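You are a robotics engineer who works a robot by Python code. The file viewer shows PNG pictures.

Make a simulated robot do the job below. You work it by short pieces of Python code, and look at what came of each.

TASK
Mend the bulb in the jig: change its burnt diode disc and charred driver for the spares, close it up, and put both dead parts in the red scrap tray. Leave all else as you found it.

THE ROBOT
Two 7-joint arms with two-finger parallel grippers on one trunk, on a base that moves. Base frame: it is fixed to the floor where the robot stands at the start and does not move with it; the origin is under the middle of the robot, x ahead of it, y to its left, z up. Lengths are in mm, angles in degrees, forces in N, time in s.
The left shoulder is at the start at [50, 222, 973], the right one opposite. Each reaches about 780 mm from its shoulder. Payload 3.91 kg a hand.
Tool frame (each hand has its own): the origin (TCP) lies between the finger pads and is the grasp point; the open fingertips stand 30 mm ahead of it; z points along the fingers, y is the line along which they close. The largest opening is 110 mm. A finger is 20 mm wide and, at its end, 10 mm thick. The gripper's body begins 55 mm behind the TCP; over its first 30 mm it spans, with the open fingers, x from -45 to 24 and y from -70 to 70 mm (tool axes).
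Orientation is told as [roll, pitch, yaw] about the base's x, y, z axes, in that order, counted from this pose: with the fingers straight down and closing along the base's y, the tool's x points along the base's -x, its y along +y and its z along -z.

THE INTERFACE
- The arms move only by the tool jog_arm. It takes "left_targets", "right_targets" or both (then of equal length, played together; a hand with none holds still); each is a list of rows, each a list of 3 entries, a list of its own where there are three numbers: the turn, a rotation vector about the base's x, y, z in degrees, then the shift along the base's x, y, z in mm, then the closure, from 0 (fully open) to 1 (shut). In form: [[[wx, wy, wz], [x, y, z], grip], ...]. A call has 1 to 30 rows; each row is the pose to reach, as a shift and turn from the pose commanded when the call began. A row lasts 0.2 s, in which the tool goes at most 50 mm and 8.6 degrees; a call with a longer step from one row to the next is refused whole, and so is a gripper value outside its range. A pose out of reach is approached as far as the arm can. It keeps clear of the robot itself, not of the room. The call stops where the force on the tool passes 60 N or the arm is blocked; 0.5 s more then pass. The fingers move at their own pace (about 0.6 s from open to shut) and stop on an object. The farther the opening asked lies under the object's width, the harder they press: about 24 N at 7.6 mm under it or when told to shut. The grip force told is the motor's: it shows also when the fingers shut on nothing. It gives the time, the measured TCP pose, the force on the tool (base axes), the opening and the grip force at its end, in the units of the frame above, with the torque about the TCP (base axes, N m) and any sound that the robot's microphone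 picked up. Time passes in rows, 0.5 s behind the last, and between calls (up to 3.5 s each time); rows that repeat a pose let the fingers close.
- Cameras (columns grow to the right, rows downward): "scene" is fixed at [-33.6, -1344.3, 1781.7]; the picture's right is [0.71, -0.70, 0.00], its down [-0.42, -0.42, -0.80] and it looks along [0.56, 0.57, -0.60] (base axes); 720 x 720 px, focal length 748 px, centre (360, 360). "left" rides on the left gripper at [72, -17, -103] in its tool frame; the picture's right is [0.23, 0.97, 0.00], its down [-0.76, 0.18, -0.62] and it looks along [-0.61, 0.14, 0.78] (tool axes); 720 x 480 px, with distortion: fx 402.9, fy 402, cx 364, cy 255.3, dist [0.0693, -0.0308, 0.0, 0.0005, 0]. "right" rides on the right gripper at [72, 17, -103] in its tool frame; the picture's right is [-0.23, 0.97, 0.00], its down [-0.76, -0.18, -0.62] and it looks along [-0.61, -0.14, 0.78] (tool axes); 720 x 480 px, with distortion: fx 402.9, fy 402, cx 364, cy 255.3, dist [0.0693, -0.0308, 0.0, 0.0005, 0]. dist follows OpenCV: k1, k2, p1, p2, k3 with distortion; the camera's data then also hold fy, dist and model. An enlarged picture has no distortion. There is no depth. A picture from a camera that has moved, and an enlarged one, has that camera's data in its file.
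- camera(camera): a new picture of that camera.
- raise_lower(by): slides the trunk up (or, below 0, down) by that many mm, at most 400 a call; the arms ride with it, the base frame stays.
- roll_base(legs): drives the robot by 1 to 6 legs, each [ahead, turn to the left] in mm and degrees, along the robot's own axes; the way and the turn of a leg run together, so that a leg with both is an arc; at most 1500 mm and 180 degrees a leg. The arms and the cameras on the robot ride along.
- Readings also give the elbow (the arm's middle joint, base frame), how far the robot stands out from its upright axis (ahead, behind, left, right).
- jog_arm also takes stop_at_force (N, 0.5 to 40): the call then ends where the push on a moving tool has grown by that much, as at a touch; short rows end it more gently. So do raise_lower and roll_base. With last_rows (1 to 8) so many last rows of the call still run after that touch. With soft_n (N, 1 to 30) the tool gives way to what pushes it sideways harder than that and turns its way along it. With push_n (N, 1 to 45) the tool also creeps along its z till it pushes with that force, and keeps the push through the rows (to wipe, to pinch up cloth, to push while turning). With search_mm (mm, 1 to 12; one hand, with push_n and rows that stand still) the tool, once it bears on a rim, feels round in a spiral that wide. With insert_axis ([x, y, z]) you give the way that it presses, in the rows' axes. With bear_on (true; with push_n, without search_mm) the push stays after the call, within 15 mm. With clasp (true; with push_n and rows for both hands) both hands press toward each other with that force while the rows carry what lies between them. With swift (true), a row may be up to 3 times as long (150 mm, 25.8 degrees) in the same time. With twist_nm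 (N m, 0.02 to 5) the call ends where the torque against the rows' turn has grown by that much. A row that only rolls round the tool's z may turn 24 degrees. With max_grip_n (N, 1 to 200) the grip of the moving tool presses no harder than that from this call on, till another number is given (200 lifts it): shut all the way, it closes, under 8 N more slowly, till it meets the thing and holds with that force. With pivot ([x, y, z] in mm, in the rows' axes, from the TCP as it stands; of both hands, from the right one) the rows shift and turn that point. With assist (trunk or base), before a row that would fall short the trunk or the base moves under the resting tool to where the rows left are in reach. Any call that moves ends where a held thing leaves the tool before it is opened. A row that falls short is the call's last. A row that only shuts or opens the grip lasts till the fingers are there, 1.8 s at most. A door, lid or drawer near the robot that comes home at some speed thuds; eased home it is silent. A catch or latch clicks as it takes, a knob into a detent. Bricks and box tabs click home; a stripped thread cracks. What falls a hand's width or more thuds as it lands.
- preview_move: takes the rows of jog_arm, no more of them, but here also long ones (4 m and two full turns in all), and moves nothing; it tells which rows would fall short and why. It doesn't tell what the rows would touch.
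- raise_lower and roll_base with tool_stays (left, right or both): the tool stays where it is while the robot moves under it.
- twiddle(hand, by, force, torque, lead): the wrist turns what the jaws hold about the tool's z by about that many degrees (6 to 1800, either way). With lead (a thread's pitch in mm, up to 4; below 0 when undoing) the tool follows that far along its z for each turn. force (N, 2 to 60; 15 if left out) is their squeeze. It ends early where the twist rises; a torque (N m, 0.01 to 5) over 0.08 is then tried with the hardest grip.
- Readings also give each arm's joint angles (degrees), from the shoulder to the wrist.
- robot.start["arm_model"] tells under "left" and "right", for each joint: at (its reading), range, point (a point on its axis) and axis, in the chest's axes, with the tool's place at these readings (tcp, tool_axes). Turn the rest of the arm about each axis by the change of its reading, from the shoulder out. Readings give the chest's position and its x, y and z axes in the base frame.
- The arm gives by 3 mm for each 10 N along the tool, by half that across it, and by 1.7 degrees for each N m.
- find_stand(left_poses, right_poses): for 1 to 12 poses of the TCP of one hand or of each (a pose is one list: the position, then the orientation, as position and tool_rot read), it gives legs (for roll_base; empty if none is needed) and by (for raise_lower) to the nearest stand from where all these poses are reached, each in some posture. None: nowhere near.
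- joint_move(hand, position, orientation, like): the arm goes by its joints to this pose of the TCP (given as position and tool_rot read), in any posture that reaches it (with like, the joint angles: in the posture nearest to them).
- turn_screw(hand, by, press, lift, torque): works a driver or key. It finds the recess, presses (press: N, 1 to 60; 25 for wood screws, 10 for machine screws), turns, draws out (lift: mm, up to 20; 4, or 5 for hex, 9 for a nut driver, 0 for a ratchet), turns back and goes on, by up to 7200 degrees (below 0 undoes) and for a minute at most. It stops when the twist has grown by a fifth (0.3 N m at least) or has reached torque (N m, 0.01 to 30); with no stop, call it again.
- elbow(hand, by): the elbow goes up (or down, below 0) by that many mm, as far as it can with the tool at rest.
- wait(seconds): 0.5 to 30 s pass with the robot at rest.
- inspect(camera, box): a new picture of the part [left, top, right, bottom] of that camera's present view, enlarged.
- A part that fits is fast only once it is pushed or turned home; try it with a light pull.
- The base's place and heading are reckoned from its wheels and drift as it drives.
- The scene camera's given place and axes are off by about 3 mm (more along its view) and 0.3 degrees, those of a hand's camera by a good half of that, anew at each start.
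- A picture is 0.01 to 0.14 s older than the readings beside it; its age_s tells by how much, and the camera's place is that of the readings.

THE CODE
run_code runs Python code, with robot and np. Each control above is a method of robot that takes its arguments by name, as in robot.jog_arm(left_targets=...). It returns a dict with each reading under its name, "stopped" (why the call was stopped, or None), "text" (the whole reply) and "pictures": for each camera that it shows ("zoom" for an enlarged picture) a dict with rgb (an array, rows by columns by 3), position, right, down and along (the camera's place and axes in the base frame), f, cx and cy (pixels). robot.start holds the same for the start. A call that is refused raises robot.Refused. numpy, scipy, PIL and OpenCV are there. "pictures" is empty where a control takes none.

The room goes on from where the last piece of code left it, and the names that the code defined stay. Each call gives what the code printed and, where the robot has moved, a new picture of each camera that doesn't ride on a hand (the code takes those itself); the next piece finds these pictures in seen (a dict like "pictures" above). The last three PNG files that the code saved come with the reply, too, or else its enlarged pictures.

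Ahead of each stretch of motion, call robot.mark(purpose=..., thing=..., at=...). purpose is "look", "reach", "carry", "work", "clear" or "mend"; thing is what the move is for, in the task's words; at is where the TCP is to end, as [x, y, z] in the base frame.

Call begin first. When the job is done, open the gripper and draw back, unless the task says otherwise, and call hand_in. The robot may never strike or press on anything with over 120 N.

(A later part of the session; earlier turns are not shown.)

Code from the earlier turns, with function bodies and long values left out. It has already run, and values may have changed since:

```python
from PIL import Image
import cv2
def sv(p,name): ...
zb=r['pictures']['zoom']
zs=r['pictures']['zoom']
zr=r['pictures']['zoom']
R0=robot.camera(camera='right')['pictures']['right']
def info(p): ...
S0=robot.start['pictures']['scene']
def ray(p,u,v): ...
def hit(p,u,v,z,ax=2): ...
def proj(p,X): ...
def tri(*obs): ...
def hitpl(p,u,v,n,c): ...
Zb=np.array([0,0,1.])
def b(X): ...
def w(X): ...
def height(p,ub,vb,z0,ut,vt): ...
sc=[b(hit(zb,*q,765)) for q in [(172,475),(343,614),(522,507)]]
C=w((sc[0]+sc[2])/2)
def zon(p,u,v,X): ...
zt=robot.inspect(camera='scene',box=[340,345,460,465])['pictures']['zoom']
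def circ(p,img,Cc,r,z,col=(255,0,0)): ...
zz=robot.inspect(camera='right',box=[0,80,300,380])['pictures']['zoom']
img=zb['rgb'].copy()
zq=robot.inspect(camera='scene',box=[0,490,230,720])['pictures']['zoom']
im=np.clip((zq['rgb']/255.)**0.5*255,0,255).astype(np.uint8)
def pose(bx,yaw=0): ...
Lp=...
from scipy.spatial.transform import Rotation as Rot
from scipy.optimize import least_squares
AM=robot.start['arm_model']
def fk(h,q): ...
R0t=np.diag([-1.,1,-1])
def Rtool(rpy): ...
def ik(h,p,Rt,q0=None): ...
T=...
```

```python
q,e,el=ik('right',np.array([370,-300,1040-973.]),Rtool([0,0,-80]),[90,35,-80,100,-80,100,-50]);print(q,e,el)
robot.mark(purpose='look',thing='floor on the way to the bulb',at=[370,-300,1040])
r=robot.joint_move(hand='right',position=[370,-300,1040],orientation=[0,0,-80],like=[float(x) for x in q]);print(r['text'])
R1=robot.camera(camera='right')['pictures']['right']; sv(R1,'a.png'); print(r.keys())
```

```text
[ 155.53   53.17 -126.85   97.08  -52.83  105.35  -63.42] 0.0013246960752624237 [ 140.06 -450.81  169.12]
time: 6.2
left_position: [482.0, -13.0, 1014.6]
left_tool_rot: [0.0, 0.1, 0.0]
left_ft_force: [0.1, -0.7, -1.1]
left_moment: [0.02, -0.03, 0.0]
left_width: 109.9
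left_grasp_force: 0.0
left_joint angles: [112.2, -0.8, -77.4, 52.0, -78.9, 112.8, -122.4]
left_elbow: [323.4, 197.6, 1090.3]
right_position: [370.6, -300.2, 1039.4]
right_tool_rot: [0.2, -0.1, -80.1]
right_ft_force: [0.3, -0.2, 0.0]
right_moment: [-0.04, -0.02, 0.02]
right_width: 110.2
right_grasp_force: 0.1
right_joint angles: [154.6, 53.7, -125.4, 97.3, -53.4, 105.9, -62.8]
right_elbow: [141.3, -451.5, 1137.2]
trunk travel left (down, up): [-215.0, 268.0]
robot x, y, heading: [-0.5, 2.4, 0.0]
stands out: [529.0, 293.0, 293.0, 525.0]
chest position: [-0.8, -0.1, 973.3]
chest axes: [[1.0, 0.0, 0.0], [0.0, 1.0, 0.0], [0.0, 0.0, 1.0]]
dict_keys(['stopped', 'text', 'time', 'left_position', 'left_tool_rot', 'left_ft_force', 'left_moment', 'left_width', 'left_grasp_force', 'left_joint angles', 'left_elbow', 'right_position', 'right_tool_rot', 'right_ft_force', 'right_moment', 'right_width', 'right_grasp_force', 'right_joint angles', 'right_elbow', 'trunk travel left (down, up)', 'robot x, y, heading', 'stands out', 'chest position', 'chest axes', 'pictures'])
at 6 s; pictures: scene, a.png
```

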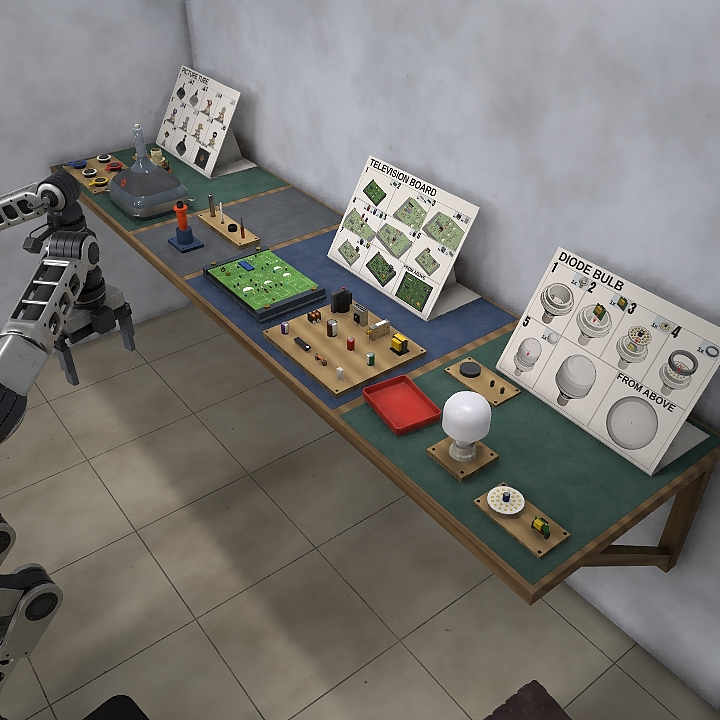

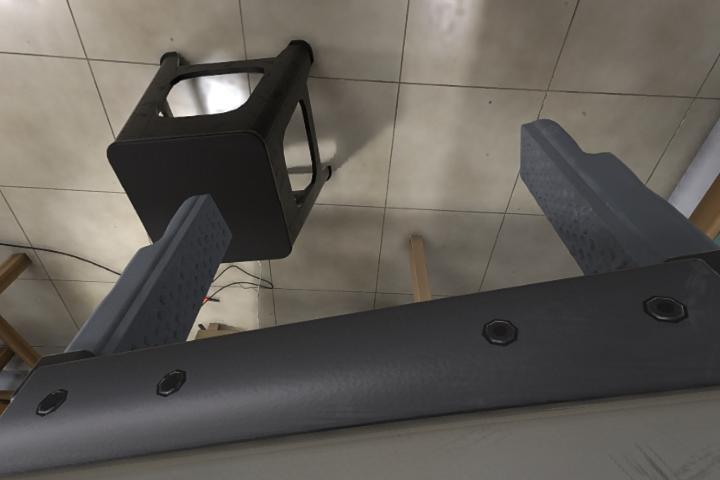

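```python
R1=robot.camera(camera='right')['pictures']['right']
feet=[hit(R1,*q,0) for q in [(307,42),(166,53),(331,178),(421,236),(411,236),(28,256)]]
for f in feet: print(f,b(f))
print(tri((S0,124,695),(R1,262,134)))
print(hit(R1,272,287,0))
def chestp(t,su,sv_,hd,cz):
    return Rot.from_euler('z',-hd,degrees=True).apply(np.array(t,float)-[su,sv_,cz])
T={'bulb':[942,-615,860],'up':[942,-615,960],'drv':[912,-841,805],'drvup':[912,-841,930],'tray':[945,-420,790],'ring':[1060,-620,790]}
for h,st,yaw in [('left',(610,-560,-15,1073),90),('left',(600,-540,-30,1073),90),('left',(620,-500,-40,1073),90),('right',(600,-540,-30,1073),-90)]:
    print(h,st,[np.linalg.norm(b(f)[:2]-st[:2]).round() for f in feet])
    for k,t in T.items():
        q,e,el=ik(h,chestp(t,*st),Rtool([0,0,yaw-st[2]]),[86,21,-89,97,-94,90,0]); 
        elb=Rot.from_euler('z',st[2],degrees=True).apply(el)+[st[0],st[1],st[3]]
        print('  ',k,q.round(0),round(e,1),elb.round(0),proj(S0,w(elb)).round(0))
```

```text
[ 219.49 -441.61    0.  ] [ 271.96 -411.38    0.  ]
[-141.63 -451.39    0.  ] [ -85.24 -465.34    0.  ]
[ 239.41 -821.41    0.  ] [ 338.27 -785.88    0.  ]
[  529.84 -1062.64     0.  ] [ 656.09 -989.69    0.  ]
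[  495.01 -1060.69     0.  ] [ 621.28 -992.03    0.  ]
[ -855.47 -1076.39     0.  ] [ -717.09 -1173.12     0.  ]
(array([ 178.49, -499.03,  442.36]), [0.8954219612052299, 0.8954219612051705])
[  -36.65 -1275.35     0.  ]
left (610, -560, -15, 1073) [np.float64(369.0), np.float64(702.0), np.float64(353.0), np.float64(432.0), np.float64(432.0), np.float64(1462.0)]
   bulb [ 85.  23. -90. 116. -95.  91.  18.] 0.0 [1012. -335. 1049.] [[402. 258.]]
   up [ 96.  23. -81. 114. -80.  98.  18.] 0.0 [1011. -338. 1107.] [[404. 232.]]
   drv [  77.  -23.  -91.   60. -103.   88.    8.] 0.0 [ 933. -554. 1012.] [[446. 336.]]
   drvup [ 97. -22. -89.  62. -83.  92.   9.] 0.0 [ 938. -554. 1108.] [[452. 289.]]
   tray [  76.   66.  -99.  136. -109.   80.   -2.] 0.0 [ 914. -139. 1037.] [[307. 241.]]
   ring [  79.   22.  -93.   90. -100.   83.   -6.] 0.0 [1009. -339. 1020.] [[402. 272.]]
left (600, -540, -30, 1073) [np.float64(352.0), np.float64(689.0), np.float64(359.0), np.float64(453.0), np.float64(453.0), np.float64(1461.0)]
   bulb [ 85.  39. -89. 125. -95.  90.  26.] 0.0 [1051. -348. 1050.] [[421. 254.]]
   up [ 97.  38. -81. 123. -78.  98.  26.] 0.0 [1050. -351. 1106.] [[423. 230.]]
   drv [ 80.  -6. -92.  71. -99.  85.  17.] 0.0 [ 979. -561. 1021.] [[468. 325.]]
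   drvup [ 93.  -6. -85.  72. -89.  96.  18.] 0.0 [ 983. -563. 1091.] [[474. 291.]]
   tray [  76.   84. -102.  144. -113.   76.    3.] 1.6 [ 943. -142. 1056.] [[319. 230.]]
   ring [  79.   41.  -93.  101. -100.   82.    1.] 0.0 [1046. -335. 1026.] [[415. 263.]]
left (620, -500, -40, 1073) [np.float64(359.0), np.float64(706.0), np.float64(401.0), np.float64(491.0), np.float64(492.0), np.float64(1497.0)]
   bulb [ 84.  42. -89. 128. -95.  91.  37.] 0.0 [1098. -372. 1049.] [[446. 252.]]
   up [ 98.  41. -82. 126. -77.  97.  37.] 0.0 [1097. -375. 1109.] [[449. 226.]]
   drv [ 80.  -1. -92.  72. -99.  85.  24.] 0.0 [1008. -570. 1021.] [[483. 321.]]
   drvup [ 93.  -1. -85.  73. -89.  96.  24.] 0.0 [1012. -572. 1090.] [[489. 288.]]
   tray [  88.   85. -120.  144. -113.   73.   13.] 33.4 [1025. -165. 1062.] [[356. 221.]]
   ring [  78.   48.  -93.  108. -101.   81.   11.] 0.0 [1095. -337. 1027.] [[433. 256.]]
right (600, -540, -30, 1073) [np.float64(352.0), np.float64(689.0), np.float64(359.0), np.float64(453.0), np.float64(453.0), np.float64(1461.0)]
   bulb [ 86.  -4. -91.  92. -94.  90. -24.] 0.0 [ 807. -870. 1052.] [[536. 444.]]
   up [ 95.  -5. -81.  91. -84.  99. -24.] 0.0 [ 808. -867. 1104.] [[539. 414.]]
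   drv [ 82.  33. -95. 103. -99.  82. -49.] 0.0 [  683. -1012.  1036.] [[553. 558.]]
   drvup [ 92.  33. -83. 104. -87.  97. -49.] 0.0 [  684. -1014.  1082.] [[561. 533.]]
   tray [  64.  -23.  -90.   80. -116.   89.  -19.] 67.2 [ 806. -760.  956.] [[474. 451.]]
   ring [  77.  -21.  -91.   47. -101.   84.  -52.] 0.0 [ 823. -782. 1013.] [[495. 427.]]
at 6 s; pictures: none, as the robot has not moved
```

```python
def f(x):
    X,Z,c,a=x
    return np.r_[proj(zq,[X,-c,Z])[0]-[108,229],proj(zq,[X,-a,Z])[0]-[142,290],(proj(zq,[X+45,c,Z-50])[0]-proj(zq,[X+45,-a,Z-50])[0])-[50-197,148-335]]
s=least_squares(f,[170,400,50,130]);print(s.x,s.fun)
def iksw(h,p,Rt,sw,q0):
    m=AM[h];rg=np.array(m['range']);q0=np.array(q0,float);sh=np.array(m['point'][1])
    def f(q):
        P,R,pts=fk(h,q); a=pts[5]-sh;a/=np.linalg.norm(a);e=pts[3]-sh;e-=a*(e@a);e/=np.linalg.norm(e)
        up=Zb-a*a[2];up/=np.linalg.norm(up)
        return np.r_[P-p,Rot.from_matrix(R@Rt.T).as_rotvec()*300,3*(e@up-np.sin(np.radians(sw)))]
    s=least_squares(f,np.clip(q0,rg[:,0]+.1,rg[:,1]-.1),bounds=(rg[:,0],rg[:,1]))
    return s.x,np.linalg.norm(s.fun[:6]),fk(h,s.x)[2]
T={'bulb':[942,-615,860],'up':[942,-615,960],'drv':[912,-841,805],'tray':[945,-420,790],'ring':[1050,-660,790]}
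img=S0['rgb'].copy()
st=(600,-350,-25,1093)
for h,yaw,sw in [('left',0,10),('right',-90,40)]:
    for k,t in T.items():
        if h=='left' and k not in('bulb','up'): continue
        q,e,pts=iksw(h,chestp(t,*st),Rtool([0,0,yaw-st[2]]),sw,[100,21,-110,97,-94,70,-40])
        P=[w(Rot.from_euler('z',st[2],degrees=True).apply(pts[i])+[st[0],st[1],st[3]]) for i in (1,3,5)]
        uv=proj(S0,P).round().astype(int); print(h,k,q.round(0),round(e,1),uv.tolist())
        if k=='bulb':
            for i in (0,1): cv2.line(img,tuple(map(int,uv[i])),tuple(map(int,uv[i+1])),(255,0,0) if h=='right' else (0,0,255),70 if h=='right' else 5)
Image.fromarray(img).save('a.png')
```

```text
[195.18 437.61  87.34 151.89] [-4.39  3.43  4.09 -3.19 -2.78  2.26]
left bulb [  92.   -5. -101.   74.  -85.   80.  -77.] 0.0 [[241, 247], [393, 239], [476, 332]]
left up [101.  -4. -93.  74. -78.  89. -78.] 0.0 [[241, 247], [391, 215], [482, 282]]
right bulb [ 117.   20. -132.  103.  -68.   55.  -48.] 0.0 [[269, 386], [462, 332], [476, 332]]
right up [ 129.   22. -128.  103.  -57.   65.  -54.] 0.0 [[269, 386], [444, 307], [482, 282]]
right drv [ 110.   42. -143.   85.  -67.   54.  -86.] 0.0 [[269, 386], [456, 413], [561, 432]]
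right tray [ 105.  -12. -127.   92.  -72.   51.  -23.] 0.0 [[269, 386], [438, 301], [403, 316]]
right ring [  98.    9. -132.   64.  -61.   59.  -71.] 0.0 [[269, 386], [467, 356], [532, 354]]
at 6 s; pictures: a.png
```

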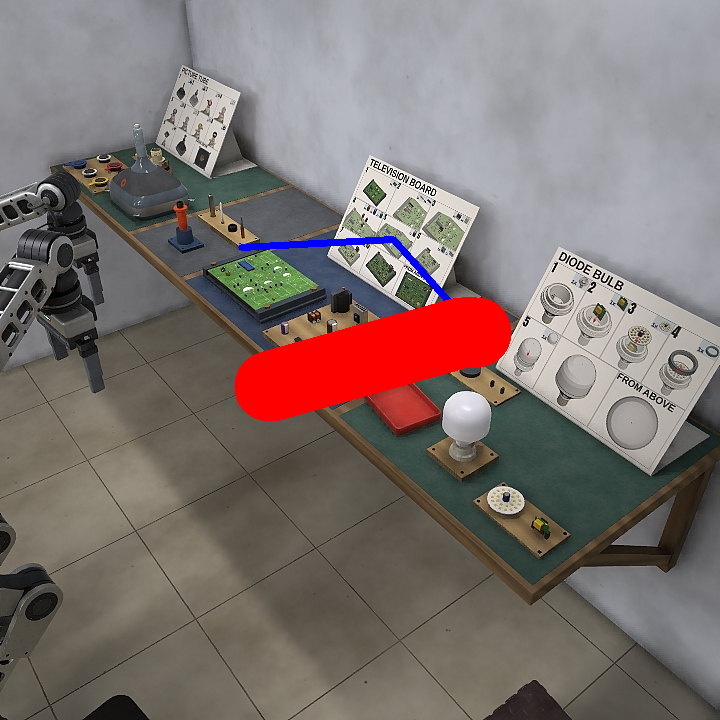

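```python
def rd(r,h=None):
    s='t=%.1f stopped=%s'%(r['time'],r['stopped'])
    for hh in ([h] if h else ['left','right']):
        s+='\n %s b=%s rot=%s F=%s M=%s w=%s g=%s q=%s el=%s'%(hh,b(r[hh+'_position']).round(1),r[hh+'_tool_rot'],r[hh+'_ft_force'],r[hh+'_moment'],r[hh+'_width'],r[hh+'_grasp_force'],np.round(r[hh+'_joint angles']).astype(int).tolist(),b(r[hh+'_elbow']).round(0))
    for l in r['text'].split('\n'):
        if not l.startswith(('time:','left_','right_','trunk travel','robot x','stands out','chest ')): s+='\n  >'+l
    print(s)
robot.mark(purpose='reach',thing='bulb in the jig',at=[955,-687,1134])
r=robot.raise_lower(by=120); rd(r)
r=robot.roll_base(legs=[[405,-38]]); print(r['text'])
```

```text
t=8.3 stopped=None
 left b=[ 479.5   44.3 1134.9] rot=[0.0, 0.1, 0.0] F=[-0.2, 0.7, 0.1] M=[0.0, 0.01, 0.02] w=109.9 g=0.0 q=[112, -1, -78, 52, -79, 113, -122] el=[ 297.  233. 1208.]
 right b=[ 404.6 -253.2 1159.3] rot=[0.1, -0.1, -80.0] F=[1.2, -1.1, 0.3] M=[-0.04, 0.03, -0.03] w=110.2 g=0.1 q=[155, 54, -126, 97, -53, 106, -63] el=[ 193. -430. 1259.]
time: 11.1
left_position: [755.7, -443.2, 1134.5]
left_tool_rot: [-0.1, 0.1, -38.5]
left_ft_force: [-0.9, -0.7, -0.3]
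left_moment: [-0.04, -0.01, -0.02]
left_width: 109.9
left_grasp_force: 0.0
left_joint angles: [112.4, -0.8, -77.5, 52.0, -78.7, 112.8, -122.4]
left_elbow: [762.6, -177.7, 1205.1]
right_position: [488.8, -597.8, 1160.6]
right_tool_rot: [0.2, -0.1, -118.3]
right_ft_force: [0.0, -0.2, 0.1]
right_moment: [-0.01, 0.05, -0.01]
right_width: 110.2
right_grasp_force: 0.1
right_joint angles: [154.8, 53.5, -125.5, 97.1, -53.2, 106.0, -63.1]
right_elbow: [217.3, -570.6, 1256.4]
trunk travel left (down, up): [-334.0, 148.0]
robot x, y, heading: [388.7, -129.8, -38.5]
stands out: [528.0, 293.0, 293.0, 524.0]
chest position: [387.7, -132.5, 1091.7]
chest axes: [[0.7825, -0.6227, -0.0001], [0.6227, 0.7825, 0.0], [0.0001, -0.0001, 1.0]]
at 11 s; pictures: scene
```

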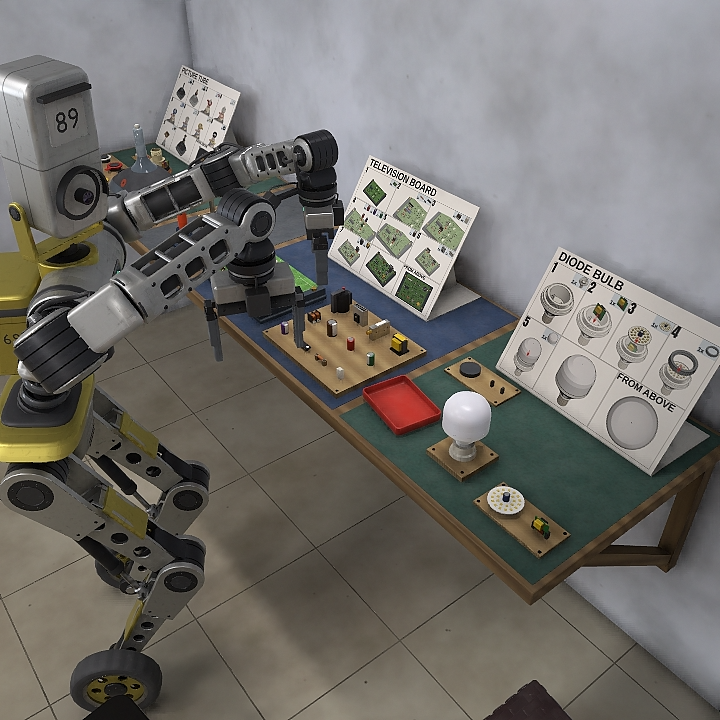

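```python
S=seen['scene']
c=np.array([387.7,-132.5,0]);ax=np.array([.7825,-.6227,0]);ay=np.array([.6227,.7825,0])
def rob(X): return np.array([(X-c)@ax,(X-c)@ay,X[2]])
for nm,q in [('hip',(28,496)),('wheel',(113,692))]: print(nm,rob(hitpl(S,*q,ax,c@ax)))
for y in(-150,-180): print('knee',rob(hitpl(S,181,581,ay,c@ay+y)),'hip',rob(hitpl(S,28,496,ay,c@ay+y)),'pelvis corner',rob(hitpl(S,68,458,ay,c@ay+y)))
```

```text
hip [  -0.   -356.98  923.21]
wheel [  -0.   -316.28  287.95]
knee [ 145.2  -150.    418.92] hip [-103.01 -150.    715.06] pelvis corner [  -7.58 -150.    805.98]
knee [ 153.11 -180.    457.47] hip [ -88.08 -180.    745.23] pelvis corner [   4.65 -180.    833.58]
at 11 s; pictures: none, as the robot has not moved
```

```python
r=robot.roll_base(legs=[[335,-46],[0,52]]); print(r['text']); rd(r)
L1=robot.camera(camera='left')['pictures']['left']; sv(L1,'a.png')
```

```text
time: 15.9
left_position: [941.1, -701.9, 1134.2]
left_tool_rot: [0.0, 0.1, -33.4]
left_ft_force: [0.5, 0.1, 0.6]
left_moment: [0.0, 0.02, -0.01]
left_width: 109.9
left_grasp_force: 0.1
left_joint angles: [112.4, -0.8, -77.4, 52.0, -78.7, 112.8, -122.4]
left_elbow: [926.0, -439.5, 1209.0]
right_position: [690.9, -878.6, 1158.6]
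right_tool_rot: [0.1, 0.0, -113.4]
right_ft_force: [-0.9, 0.0, 0.0]
right_moment: [0.02, -0.03, -0.01]
right_width: 110.2
right_grasp_force: 0.0
right_joint angles: [154.6, 53.5, -125.4, 96.9, -53.3, 106.1, -63.1]
right_elbow: [415.9, -878.3, 1260.3]
trunk travel left (down, up): [-334.0, 148.0]
robot x, y, heading: [548.1, -424.4, -33.3]
stands out: [528.0, 293.0, 293.0, 525.0]
chest position: [547.7, -425.5, 1091.5]
chest axes: [[0.8341, -0.5516, 0.0001], [0.5516, 0.8341, 0.0003], [-0.0003, -0.0002, 1.0]]
t=15.9 stopped=None
 left b=[1020.  -581.3 1134.2] rot=[0.0, 0.1, -33.4] F=[0.5, 0.1, 0.6] M=[0.0, 0.02, -0.01] w=109.9 g=0.1 q=[112, -1, -77, 52, -79, 113, -122] el=[ 973. -323. 1209.]
 right b=[ 793.4 -787.3 1158.6] rot=[0.1, 0.0, -113.4] F=[-0.9, 0.0, 0.0] M=[0.02, -0.03, -0.01] w=110.2 g=0.0 q=[155, 54, -125, 97, -53, 106, -63] el=[ 520. -821. 1260.]
at 16 s; pictures: scene, a.png
```

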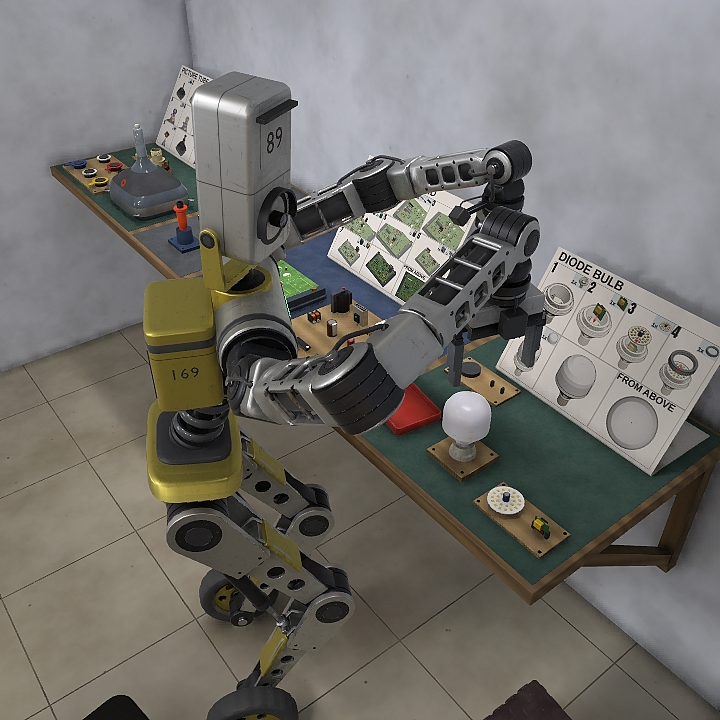

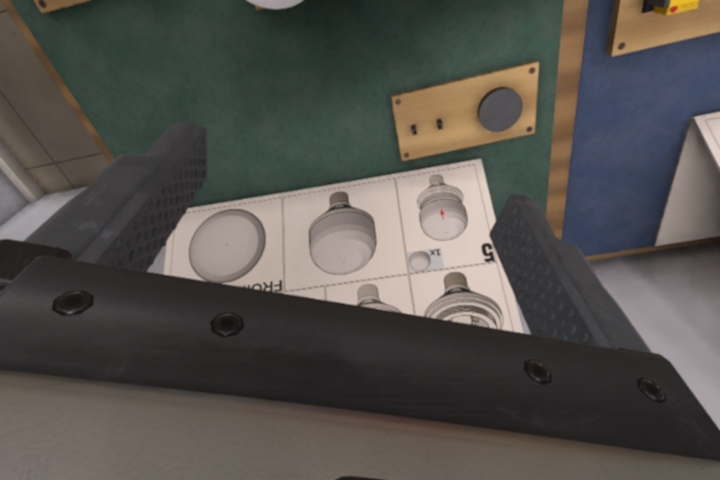

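```python
R2=robot.camera(camera='right')['pictures']['right']; sv(R2,'a.png')
lz=robot.inspect(camera='left',box=[370,45,565,175])['pictures']['zoom']; sv(lz,'b.png')
lz2=robot.inspect(camera='left',box=[280,160,520,320])['pictures']['zoom']; sv(lz2,'c.png')
rack_s=[b(hit(zr,*q,759)) for q in [(141,236),(268,172.5),(552,362.5),(424,433)]]; print(rack_s)
spare_s=[b(hit(zs,*q,759)) for q in [(110.5,276),(262,179.5),(630,470.5),(478,581.5)]]; print(spare_s)
```

```text
[array([1108.83, -397.13,  759.  ]), array([1174.93, -397.37,  759.  ]), array([1174.99, -543.67,  759.  ]), array([1109.29, -543.36,  759.  ])]
[array([ 879.6 , -722.38,  759.  ]), array([ 945.73, -722.46,  759.  ]), array([ 945.61, -868.98,  759.  ]), array([ 879.74, -869.13,  759.  ])]
at 16 s; pictures: a.png, b.png, c.png
```

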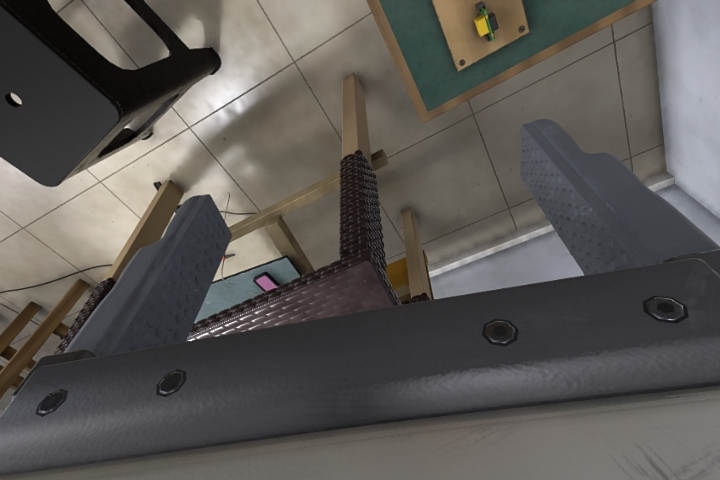

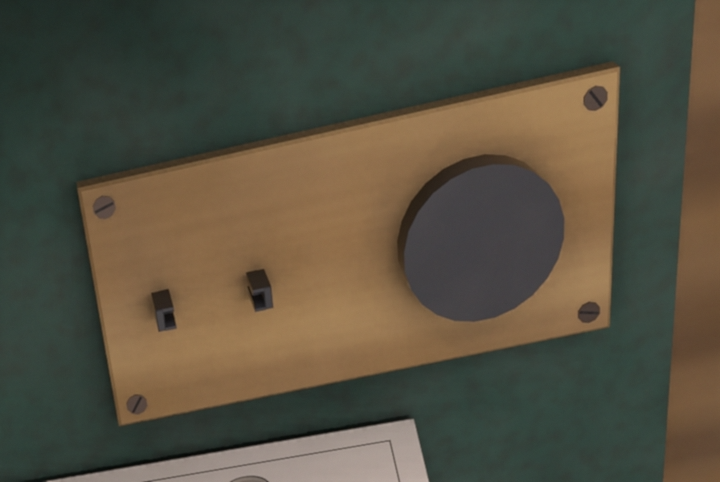

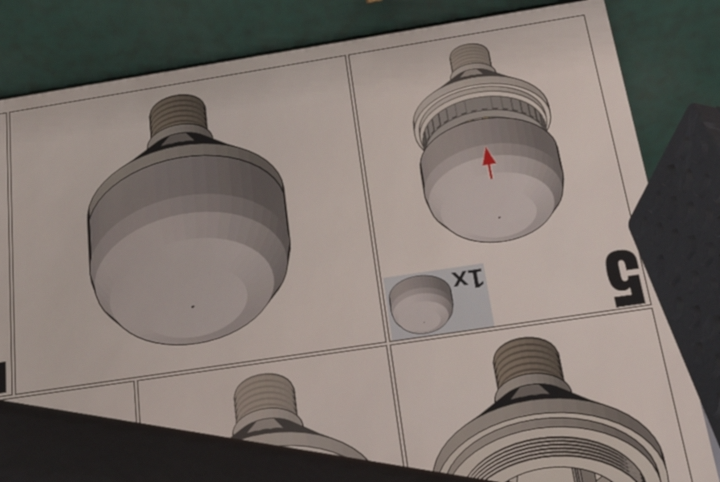

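```python
rack_l=[b(hit(lz,*q,759)) for q in [(595.5,97.5),(589,312),(136.5,404),(104.5,207)]]
for a_,b_ in zip(rack_s,rack_l): print(b_,b_-a_)
rz=robot.inspect(camera='right',box=[425,0,545,80])['pictures']['zoom']; sv(rz,'a.png')
print(b(hit(R2,462,63,759)),b(hit(R2,522,29,759)),b(hit(L1,43,5,759)))
print(tri((S0,534,680),(R2,372,262)))
```

```text
[1110.17 -412.9   759.  ] [  1.35 -15.77   0.  ]
[1177.64 -413.86  759.  ] [  2.71 -16.49   0.  ]
[1175.21 -562.82  759.  ] [  0.22 -19.15   0.  ]
[1107.95 -561.54  759.  ] [ -1.34 -18.17   0.  ]
[ 869.35 -883.86  759.  ] [ 937.3  -884.55  759.  ] [ 936.5 -890.1  759. ]
(array([  528.3 , -1115.76,   825.15]), [2.1006722899813233, 2.1006722899814716])
at 16 s; pictures: a.png
```

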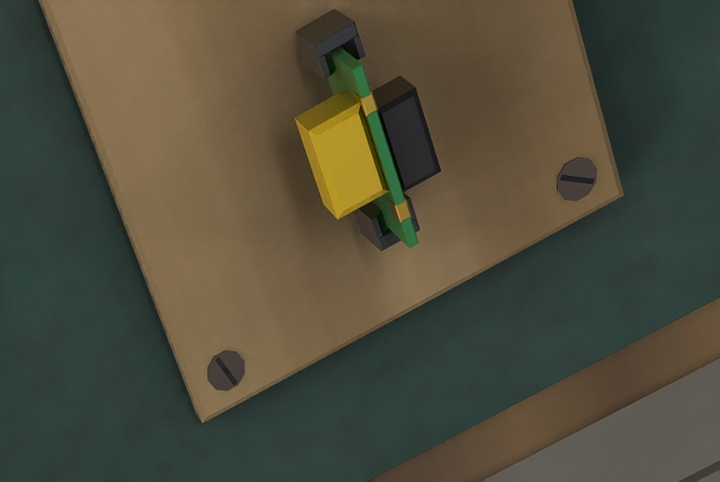

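```python
A=np.array([w(x) for x in rack_s]+[w(spare_s[3]),w(spare_s[2])])
obs=[(lz,q) for q in [(595.5,97.5),(589,312),(136.5,404),(104.5,207)]]+[(rz,(226,370.5)),(rz,(576.5,179))]
def Tf(x,P): return Rot.from_euler('z',x[3],degrees=True).apply(P-C)+C+x[:3]
s=least_squares(lambda x:np.concatenate([proj(p,Tf(x,a))[0]-q for (p,q),a in zip(obs,A)]),[0,0,0,0]);print(s.x,s.fun)
DR=s.x.copy()
Cw=Tf(DR,C); disc_w=Tf(DR,w([912.6,-758,770])); drv_w=Tf(DR,w([912.6,-841,759])); tray_w=Tf(DR,w([947,-423,752]))
TH=np.radians(-7.04+DR[3])
Ub=np.array([np.cos(TH),np.sin(TH),0]);Vb=np.array([-np.sin(TH),np.cos(TH),0]);RB=np.stack([Ub,Vb,Zb],1)
print(b(Cw),b(disc_w),b(drv_w),b(tray_w),np.degrees(TH))
def fixs(p):
    p=dict(p);Rz=Rot.from_euler('z',DR[3],degrees=True)
    p['position']=Tf(DR,np.array(p['position']))
    for k in('right','down','along'): p[k]=Rz.apply(np.array(p[k]))
    return p
def scene(box,name=None):
    p=fixs(robot.inspect(camera='scene',box=box)['pictures']['zoom'])
    if name: sv(p,name)
    return p
def cam(h,name=None,box=None):
    p=robot.camera(camera=h)['pictures'][h] if box is None else robot.inspect(camera=h,box=box)['pictures']['zoom']
    if name: sv(p,name)
    return p
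CMD={}
def sync(r,h):
    g=CMD.get(h,{}).get('g',0.)
    CMD[h]={'p':np.array(r[h+'_position'],float),'R':Rot.from_euler('xyz',r[h+'_tool_rot'],degrees=True),'g':g}
sync(r,'left');sync(r,'right')
def gw(width): return float(np.clip(1-width/110,0,1))
def plan(h,pts,yaw=None,grip=None,step=40,astep=7.5,n=None,rnd=25,gspan=(0,1),rspan=(0,1),tilt=None):
    c=CMD[h];P=np.array([c['p']]+[w(p) for p in pts])
    Q=[P[0]]
    for i in range(1,len(P)-1):
        d0=np.linalg.norm(P[i]-P[i-1]);d1=np.linalg.norm(P[i+1]-P[i])
        a=P[i]+(P[i-1]-P[i])*min(rnd/d0,.5);e=P[i]+(P[i+1]-P[i])*min(rnd/d1,.5)
        Q+=[(1-t)**2*a+2*t*(1-t)*P[i]+t*t*e for t in np.linspace(0,1,9)]
    Q=np.array(Q+[P[-1]]);sL=np.r_[0,np.cumsum(np.linalg.norm(np.diff(Q,axis=0),axis=1)+1e-9)]
    R1=c['R'] if yaw is None else Rot.from_euler('z',yaw+np.degrees(TH),degrees=True)
    if tilt is not None: R1=Rot.from_rotvec(w(tilt),degrees=True)*R1
    rv=(R1*c['R'].inv()).as_rotvec(degrees=True)
    if n is None: n=int(max(2,np.ceil(1.5*max(sL[-1]/step,np.linalg.norm(rv)/astep/(rspan[1]-rspan[0])))))
    g1=c['g'] if grip is None else grip;rows=[]
    for t in np.arange(1,n+1)/n:
        s=t*t*(3-2*t);p=np.array([np.interp(s*sL[-1],sL,Q[:,k]) for k in range(3)])
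        rows.append([(rv*np.interp(s,rspan,(0,1))).round(3).tolist(),(p-c['p']).round(3).tolist(),float(c['g']+(g1-c['g'])*np.interp(s,gspan,(0,1)))])
    return rows,{'p':P[-1],'R':R1,'g':g1}
def go(h,pts,yaw=None,grip=None,opts={},hold=0,**k):
    global last
    rows,c1=plan(h,pts,yaw,grip,**k)
    last=r=robot.jog_arm(**{h+'_targets':rows+[rows[-1]]*hold},**opts)
    CMD[h]=c1
    if r['stopped'] or any(x in opts for x in('push_n','soft_n')): sync(r,h)
    rd(r,h);print('  cmd',b(CMD[h]['p']));return r
def mark(p,t,at): robot.mark(purpose=p,thing=t,at=[float(x) for x in w(at).round(1)])
B=b(Cw)
mark('reach','globe of the bulb',[B[0],B[1],880])
r=go('left',[[B[0],B[1],965]],yaw=5)
L2=cam('left','a.png'); s2=scene([405,340,535,470],'b.png')
```

```text
[ -6.51 -13.19   6.09  -1.22] [ 0.88  1.52 -1.4   0.26  0.69 -2.06  2.51 -0.44  1.6  -1.27 -0.89  2.49]
[ 950.76 -609.05  771.09] [ 920.91 -751.83  776.09] [ 920.91 -834.83  765.09] [ 955.31 -416.83  758.09] -8.257280977122013
t=18.0 stopped=None
 left b=[ 950.4 -609.4  965.3] rot=[0.2, -0.1, -3.7] F=[-0.4, -0.2, 0.4] M=[0.0, -0.01, 0.02] w=109.9 g=0.0 q=[102, -5, -94, 72, -77, 90, -74] el=[ 986. -324. 1154.]
  >left joints allow a turn about the tool's z of: [90.0, -260.0]
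  cmd [ 950.76 -609.05  965.  ]
at 18 s; pictures: scene, a.png, b.png
```

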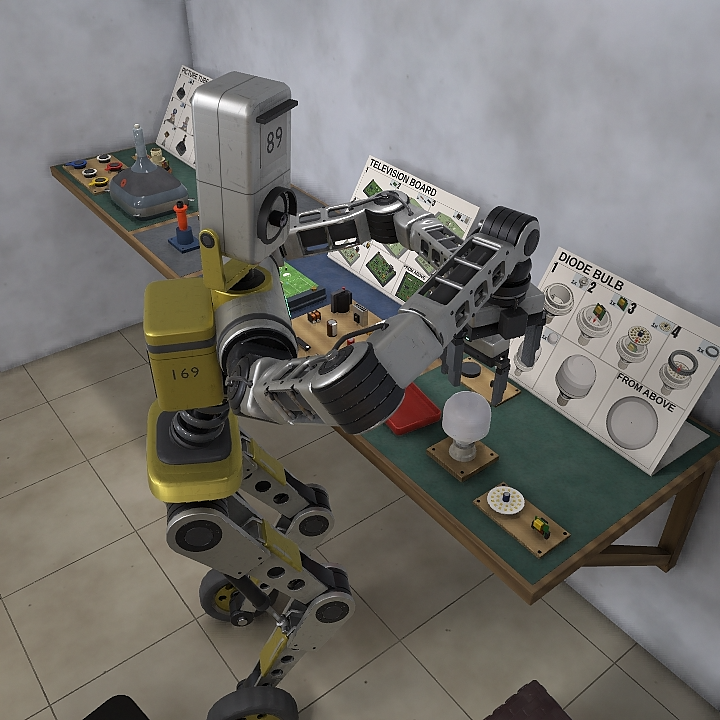

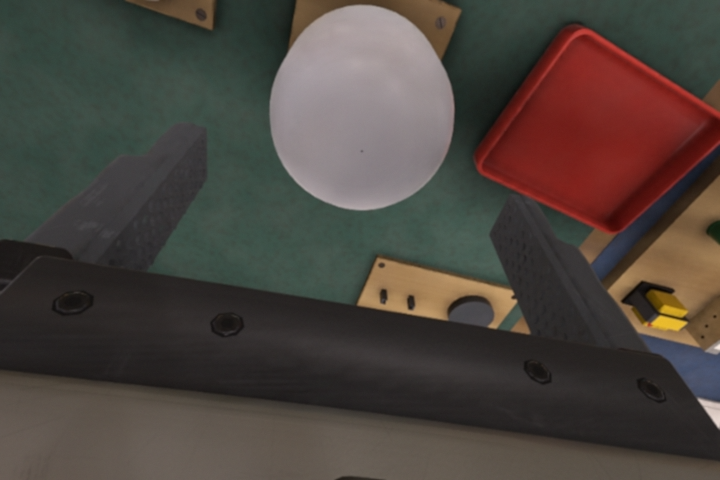

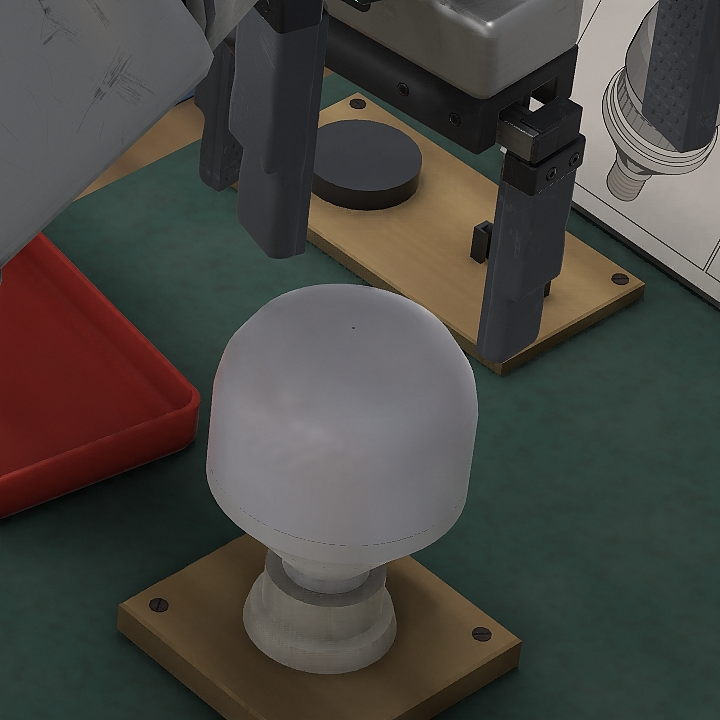

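```python
lz3=cam('left','a.png',box=[170,0,500,300])
print(b(hit(L2,361.7,151,904)),b(hit(L2,361.7,151,899)))
X,e=tri((L2,361.7,151),(s2,353,327.5));print(b(X),e)
X,e=tri((L2,381.5,265),(lz,104.5,207));print(b(X),e)
print(b(hit(L2,441,22.5,771)),b(Tf(DR,Rot.from_euler('z',-7.04,degrees=True).apply(sc[0]))))
print(b(hit(L2,201,15,765)),b(Tf(DR,Rot.from_euler('z',-7.04,degrees=True).apply(spare_s[1]))))
img=s2['rgb'].copy()
def toolpts(r,h,pts): return np.array(r[h+'_position'])+np.array(pts,float)@Rtool(r[h+'_tool_rot']).T
for q in proj(s2,toolpts(r,'left',[[x,y,30] for x in(-10,10) for y in (-65,-55,55,65)])): cv2.circle(img,(int(q[0]),int(q[1])),2,(255,0,0),-1)
Image.fromarray(img).save('b.png')
img=L2['rgb'].copy()
for q in proj(L2,toolpts(r,'left',[[x,y,30] for x in(-10,10) for y in (-65,-55,55,65)])): cv2.circle(img,(int(q[0]),int(q[1])),2,(255,0,0),-1)
circ(L2,img,Cw,45,841);circ(L2,img,Cw,45,874,(0,255,0))
Image.fromarray(img).save('c.png')
```

```text
[ 950.34 -611.87  904.  ] [ 952.47 -611.2   899.  ]
[ 948.1  -612.19  908.26] [0.47376370219658887, 0.47376370219643116]
[1118.29 -538.17  763.57] [0.3010607636250449, 0.30106076362477774]
[ 909.42 -571.47  771.  ] [ 910.78 -568.74  771.09]
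[ 953.55 -719.15  765.  ] [ 954.05 -716.29  765.09]
at 18 s; pictures: a.png, b.png, c.png
```

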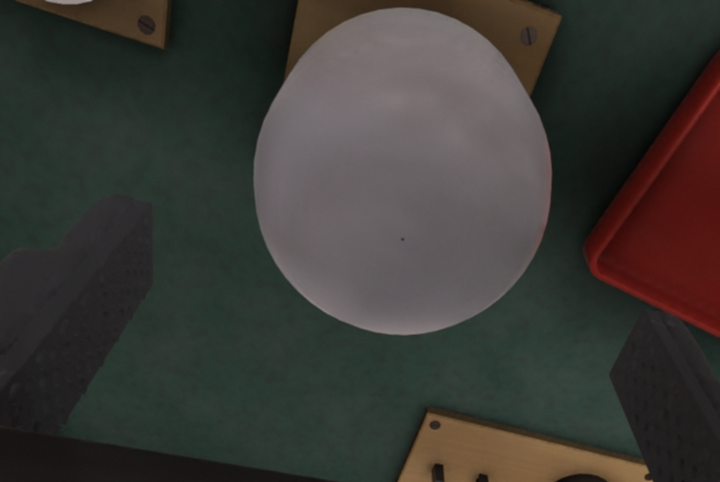

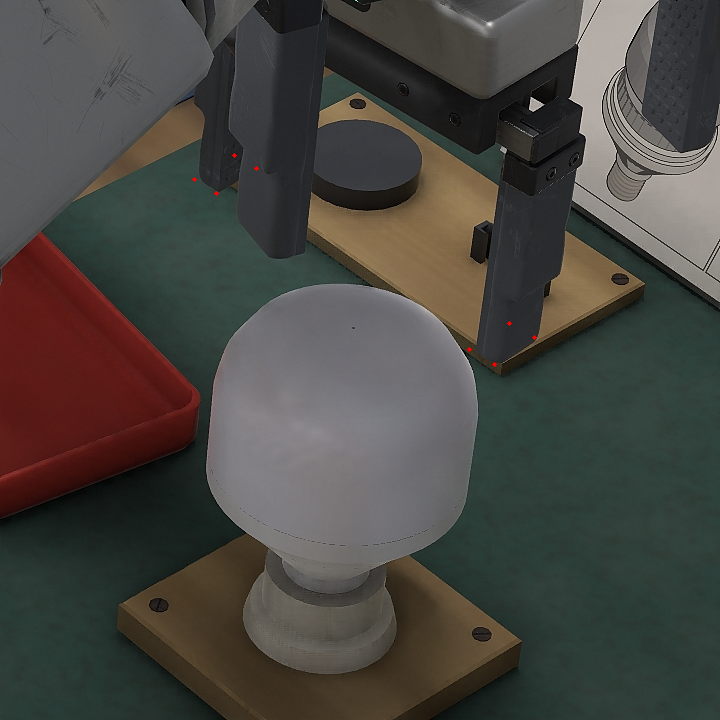

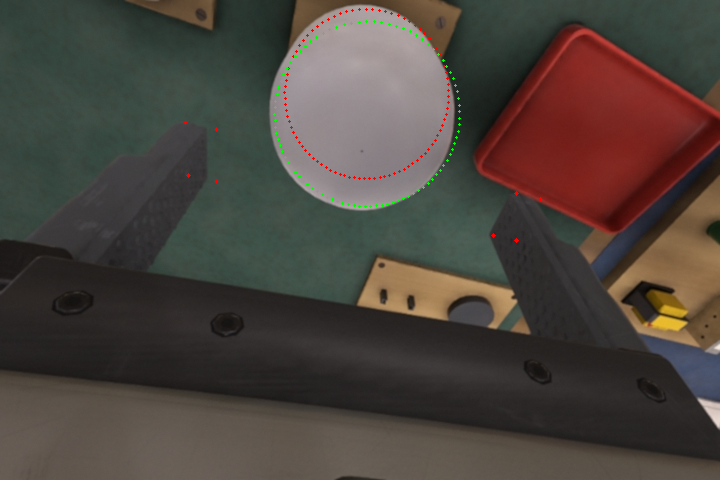

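```python
BL=np.array([949.0,-609.3])
r=go('left',[[*BL,882]],step=30)
L3=cam('left','a.png'); s3=scene([405,355,525,475],'b.png')
```

```text
t=19.3 stopped=None
 left b=[ 948.4 -610.3  881.7] rot=[0.2, -0.1, -3.2] F=[-1.0, 0.1, 0.0] M=[-0.02, 0.01, -0.02] w=109.9 g=0.1 q=[94, -5, -99, 74, -83, 82, -72] el=[ 990. -326. 1108.]
  >left joints allow a turn about the tool's z of: [100.0, -250.0]
  cmd [ 949.  -609.3  882. ]
at 19 s; pictures: scene, a.png, b.png
```

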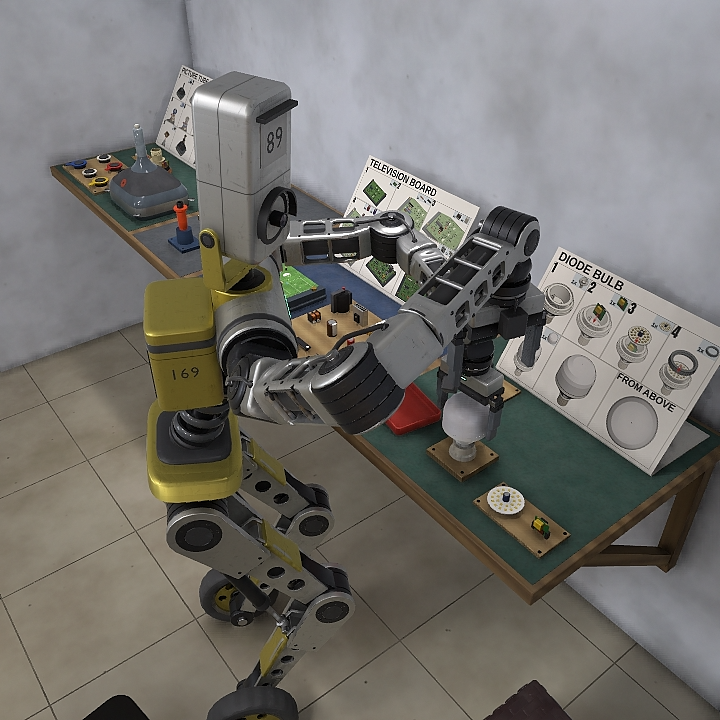

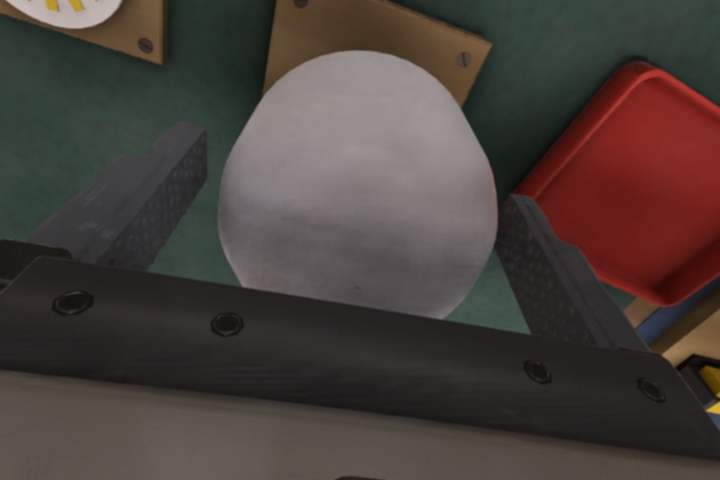

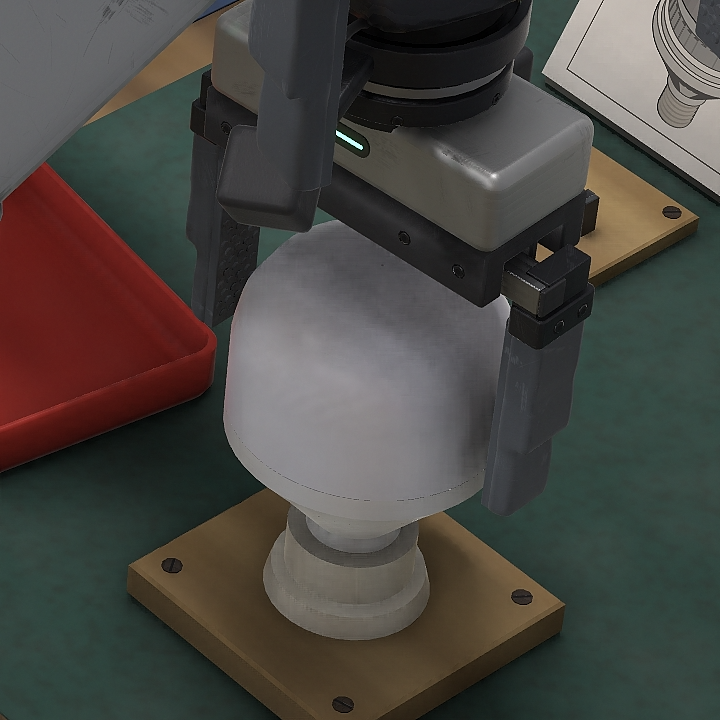

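```python
X,e=tri((L2,361.7,151),(L3,357,288));print(b(X),e)
def grip(h,g,n=1,**o):
    global last
    last=r=robot.jog_arm(**{h+'_targets':[[[0,0,0],[0,0,0],float(g)]]*n},**o);CMD[h]['g']=float(g);rd(r,h);return r
r=grip('left',1,max_grip_n=22)
L4=cam('left','a.png'); s4=scene([405,355,525,475],'b.png')
```

```text
[ 949.78 -612.28  905.45] [0.2215863621025934, 0.2215863621026538]
t=20.3 stopped=None
 left b=[ 948.6 -610.4  881.7] rot=[0.2, -0.1, -3.2] F=[-0.4, 0.0, -0.4] M=[0.01, 0.03, -0.02] w=88.0 g=23.7 q=[94, -5, -99, 74, -83, 82, -72] el=[ 993. -326. 1110.]
  >left joints allow a turn about the tool's z of: [100.0, -250.0]
at 20 s; pictures: scene, a.png, b.png
```

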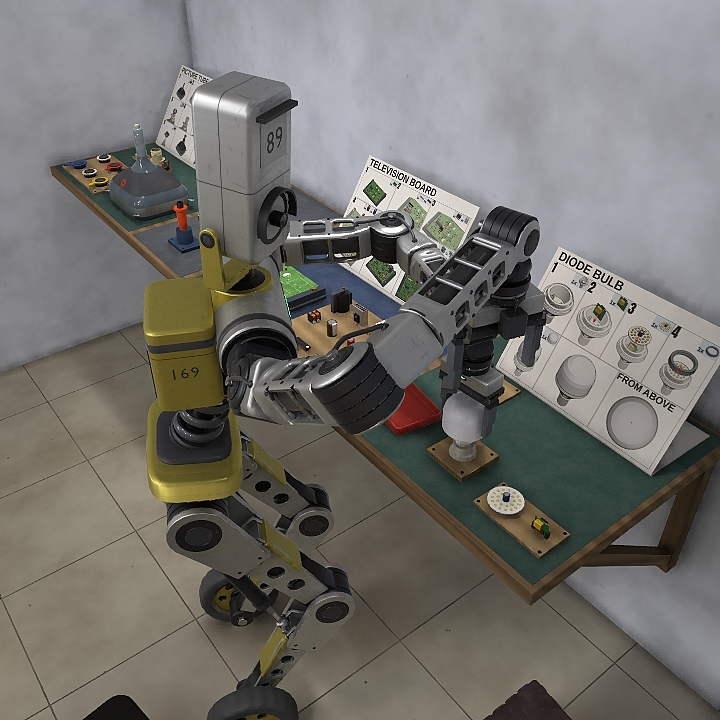

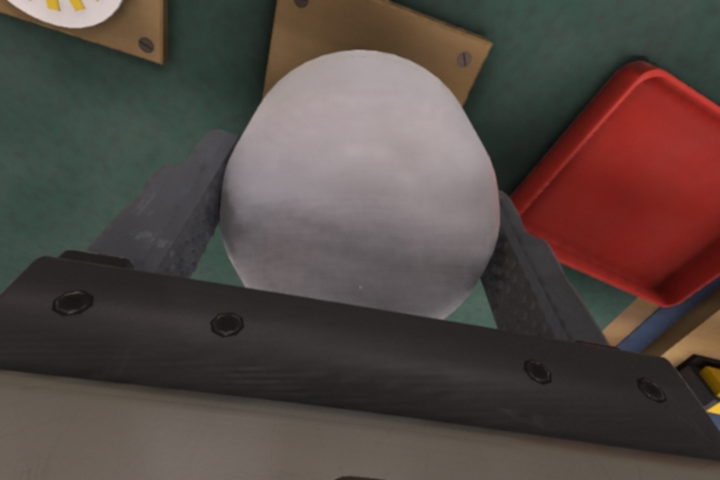

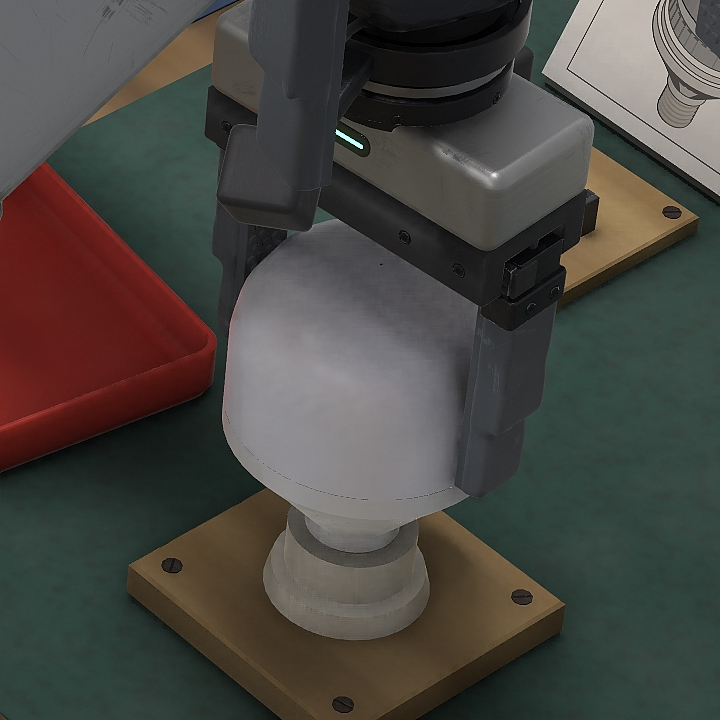

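```python
globe_pose=dict(r)
mark('work','globe of the bulb',[*BL,897])
r=go('left',[[*BL,897]],n=8,opts=dict(stop_at_force=25))
L5=cam('left','a.png'); s5=scene([405,355,525,475],'b.png')
```

```text
t=22.3 stopped=None
 left b=[ 948.7 -609.8  896.3] rot=[0.1, 0.0, -3.2] F=[-0.4, 0.0, -1.9] M=[-0.02, 0.02, 0.01] w=88.0 g=24.0 q=[96, -4, -98, 74, -82, 83, -72] el=[ 991. -327. 1120.]
  >left joints allow a turn about the tool's z of: [100.0, -250.0]
  cmd [ 949.  -609.3  897. ]
at 22 s; pictures: scene, a.png, b.png
```

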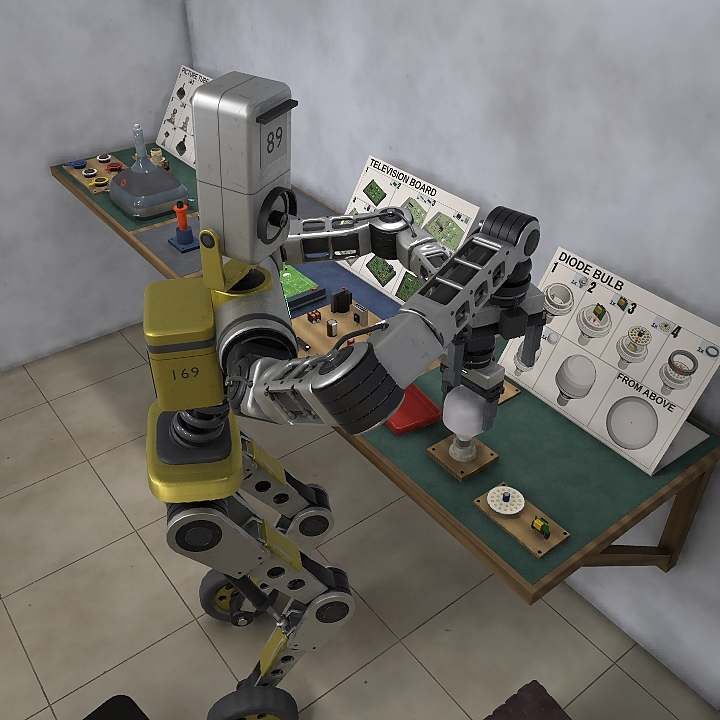

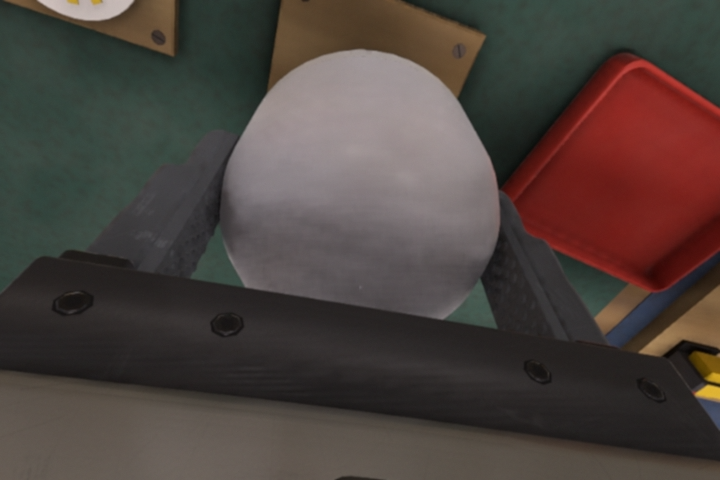

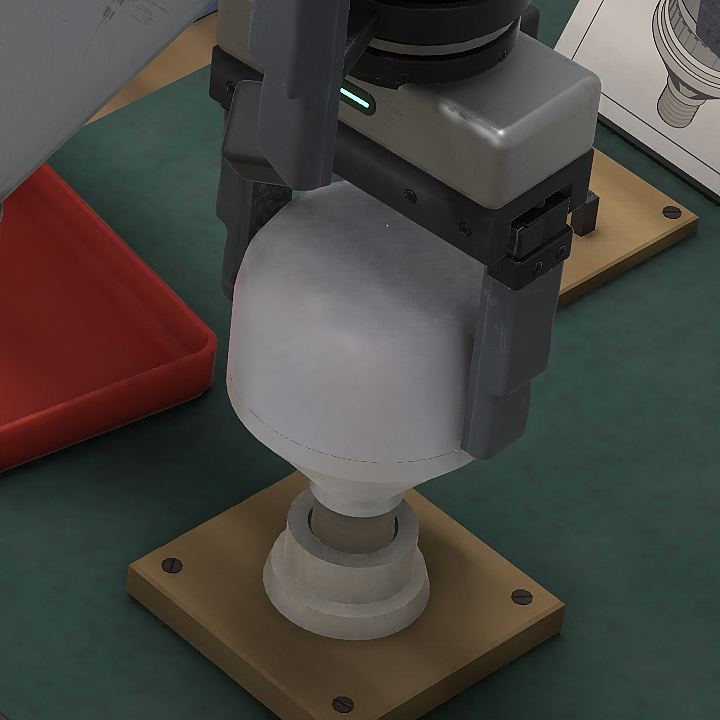

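```python
def enh(p,name,g=0.7,crop=None,sc_=1):
    im=p['rgb'] if isinstance(p,dict) else p
    if crop: im=im[crop[1]:crop[3],crop[0]:crop[2]]
    im=im.astype(float);lo,hi=np.percentile(im,[0.5,99.8]);im=(np.clip((im-lo)/(hi-lo),0,1)**g*255).astype(np.uint8)
    if sc_!=1: im=cv2.resize(im,None,fx=sc_,fy=sc_,interpolation=cv2.INTER_CUBIC)
    Image.fromarray(im).save(name)
s6=scene([435,415,495,475]); enh(s6,'a.png',1)
s7=scene([535,275,615,355]); enh(s7,'b.png',1)
s8=scene([540,350,605,415]); enh(s8,'c.png',1)
```

```text
at 22 s; pictures: a.png, b.png, c.png
```

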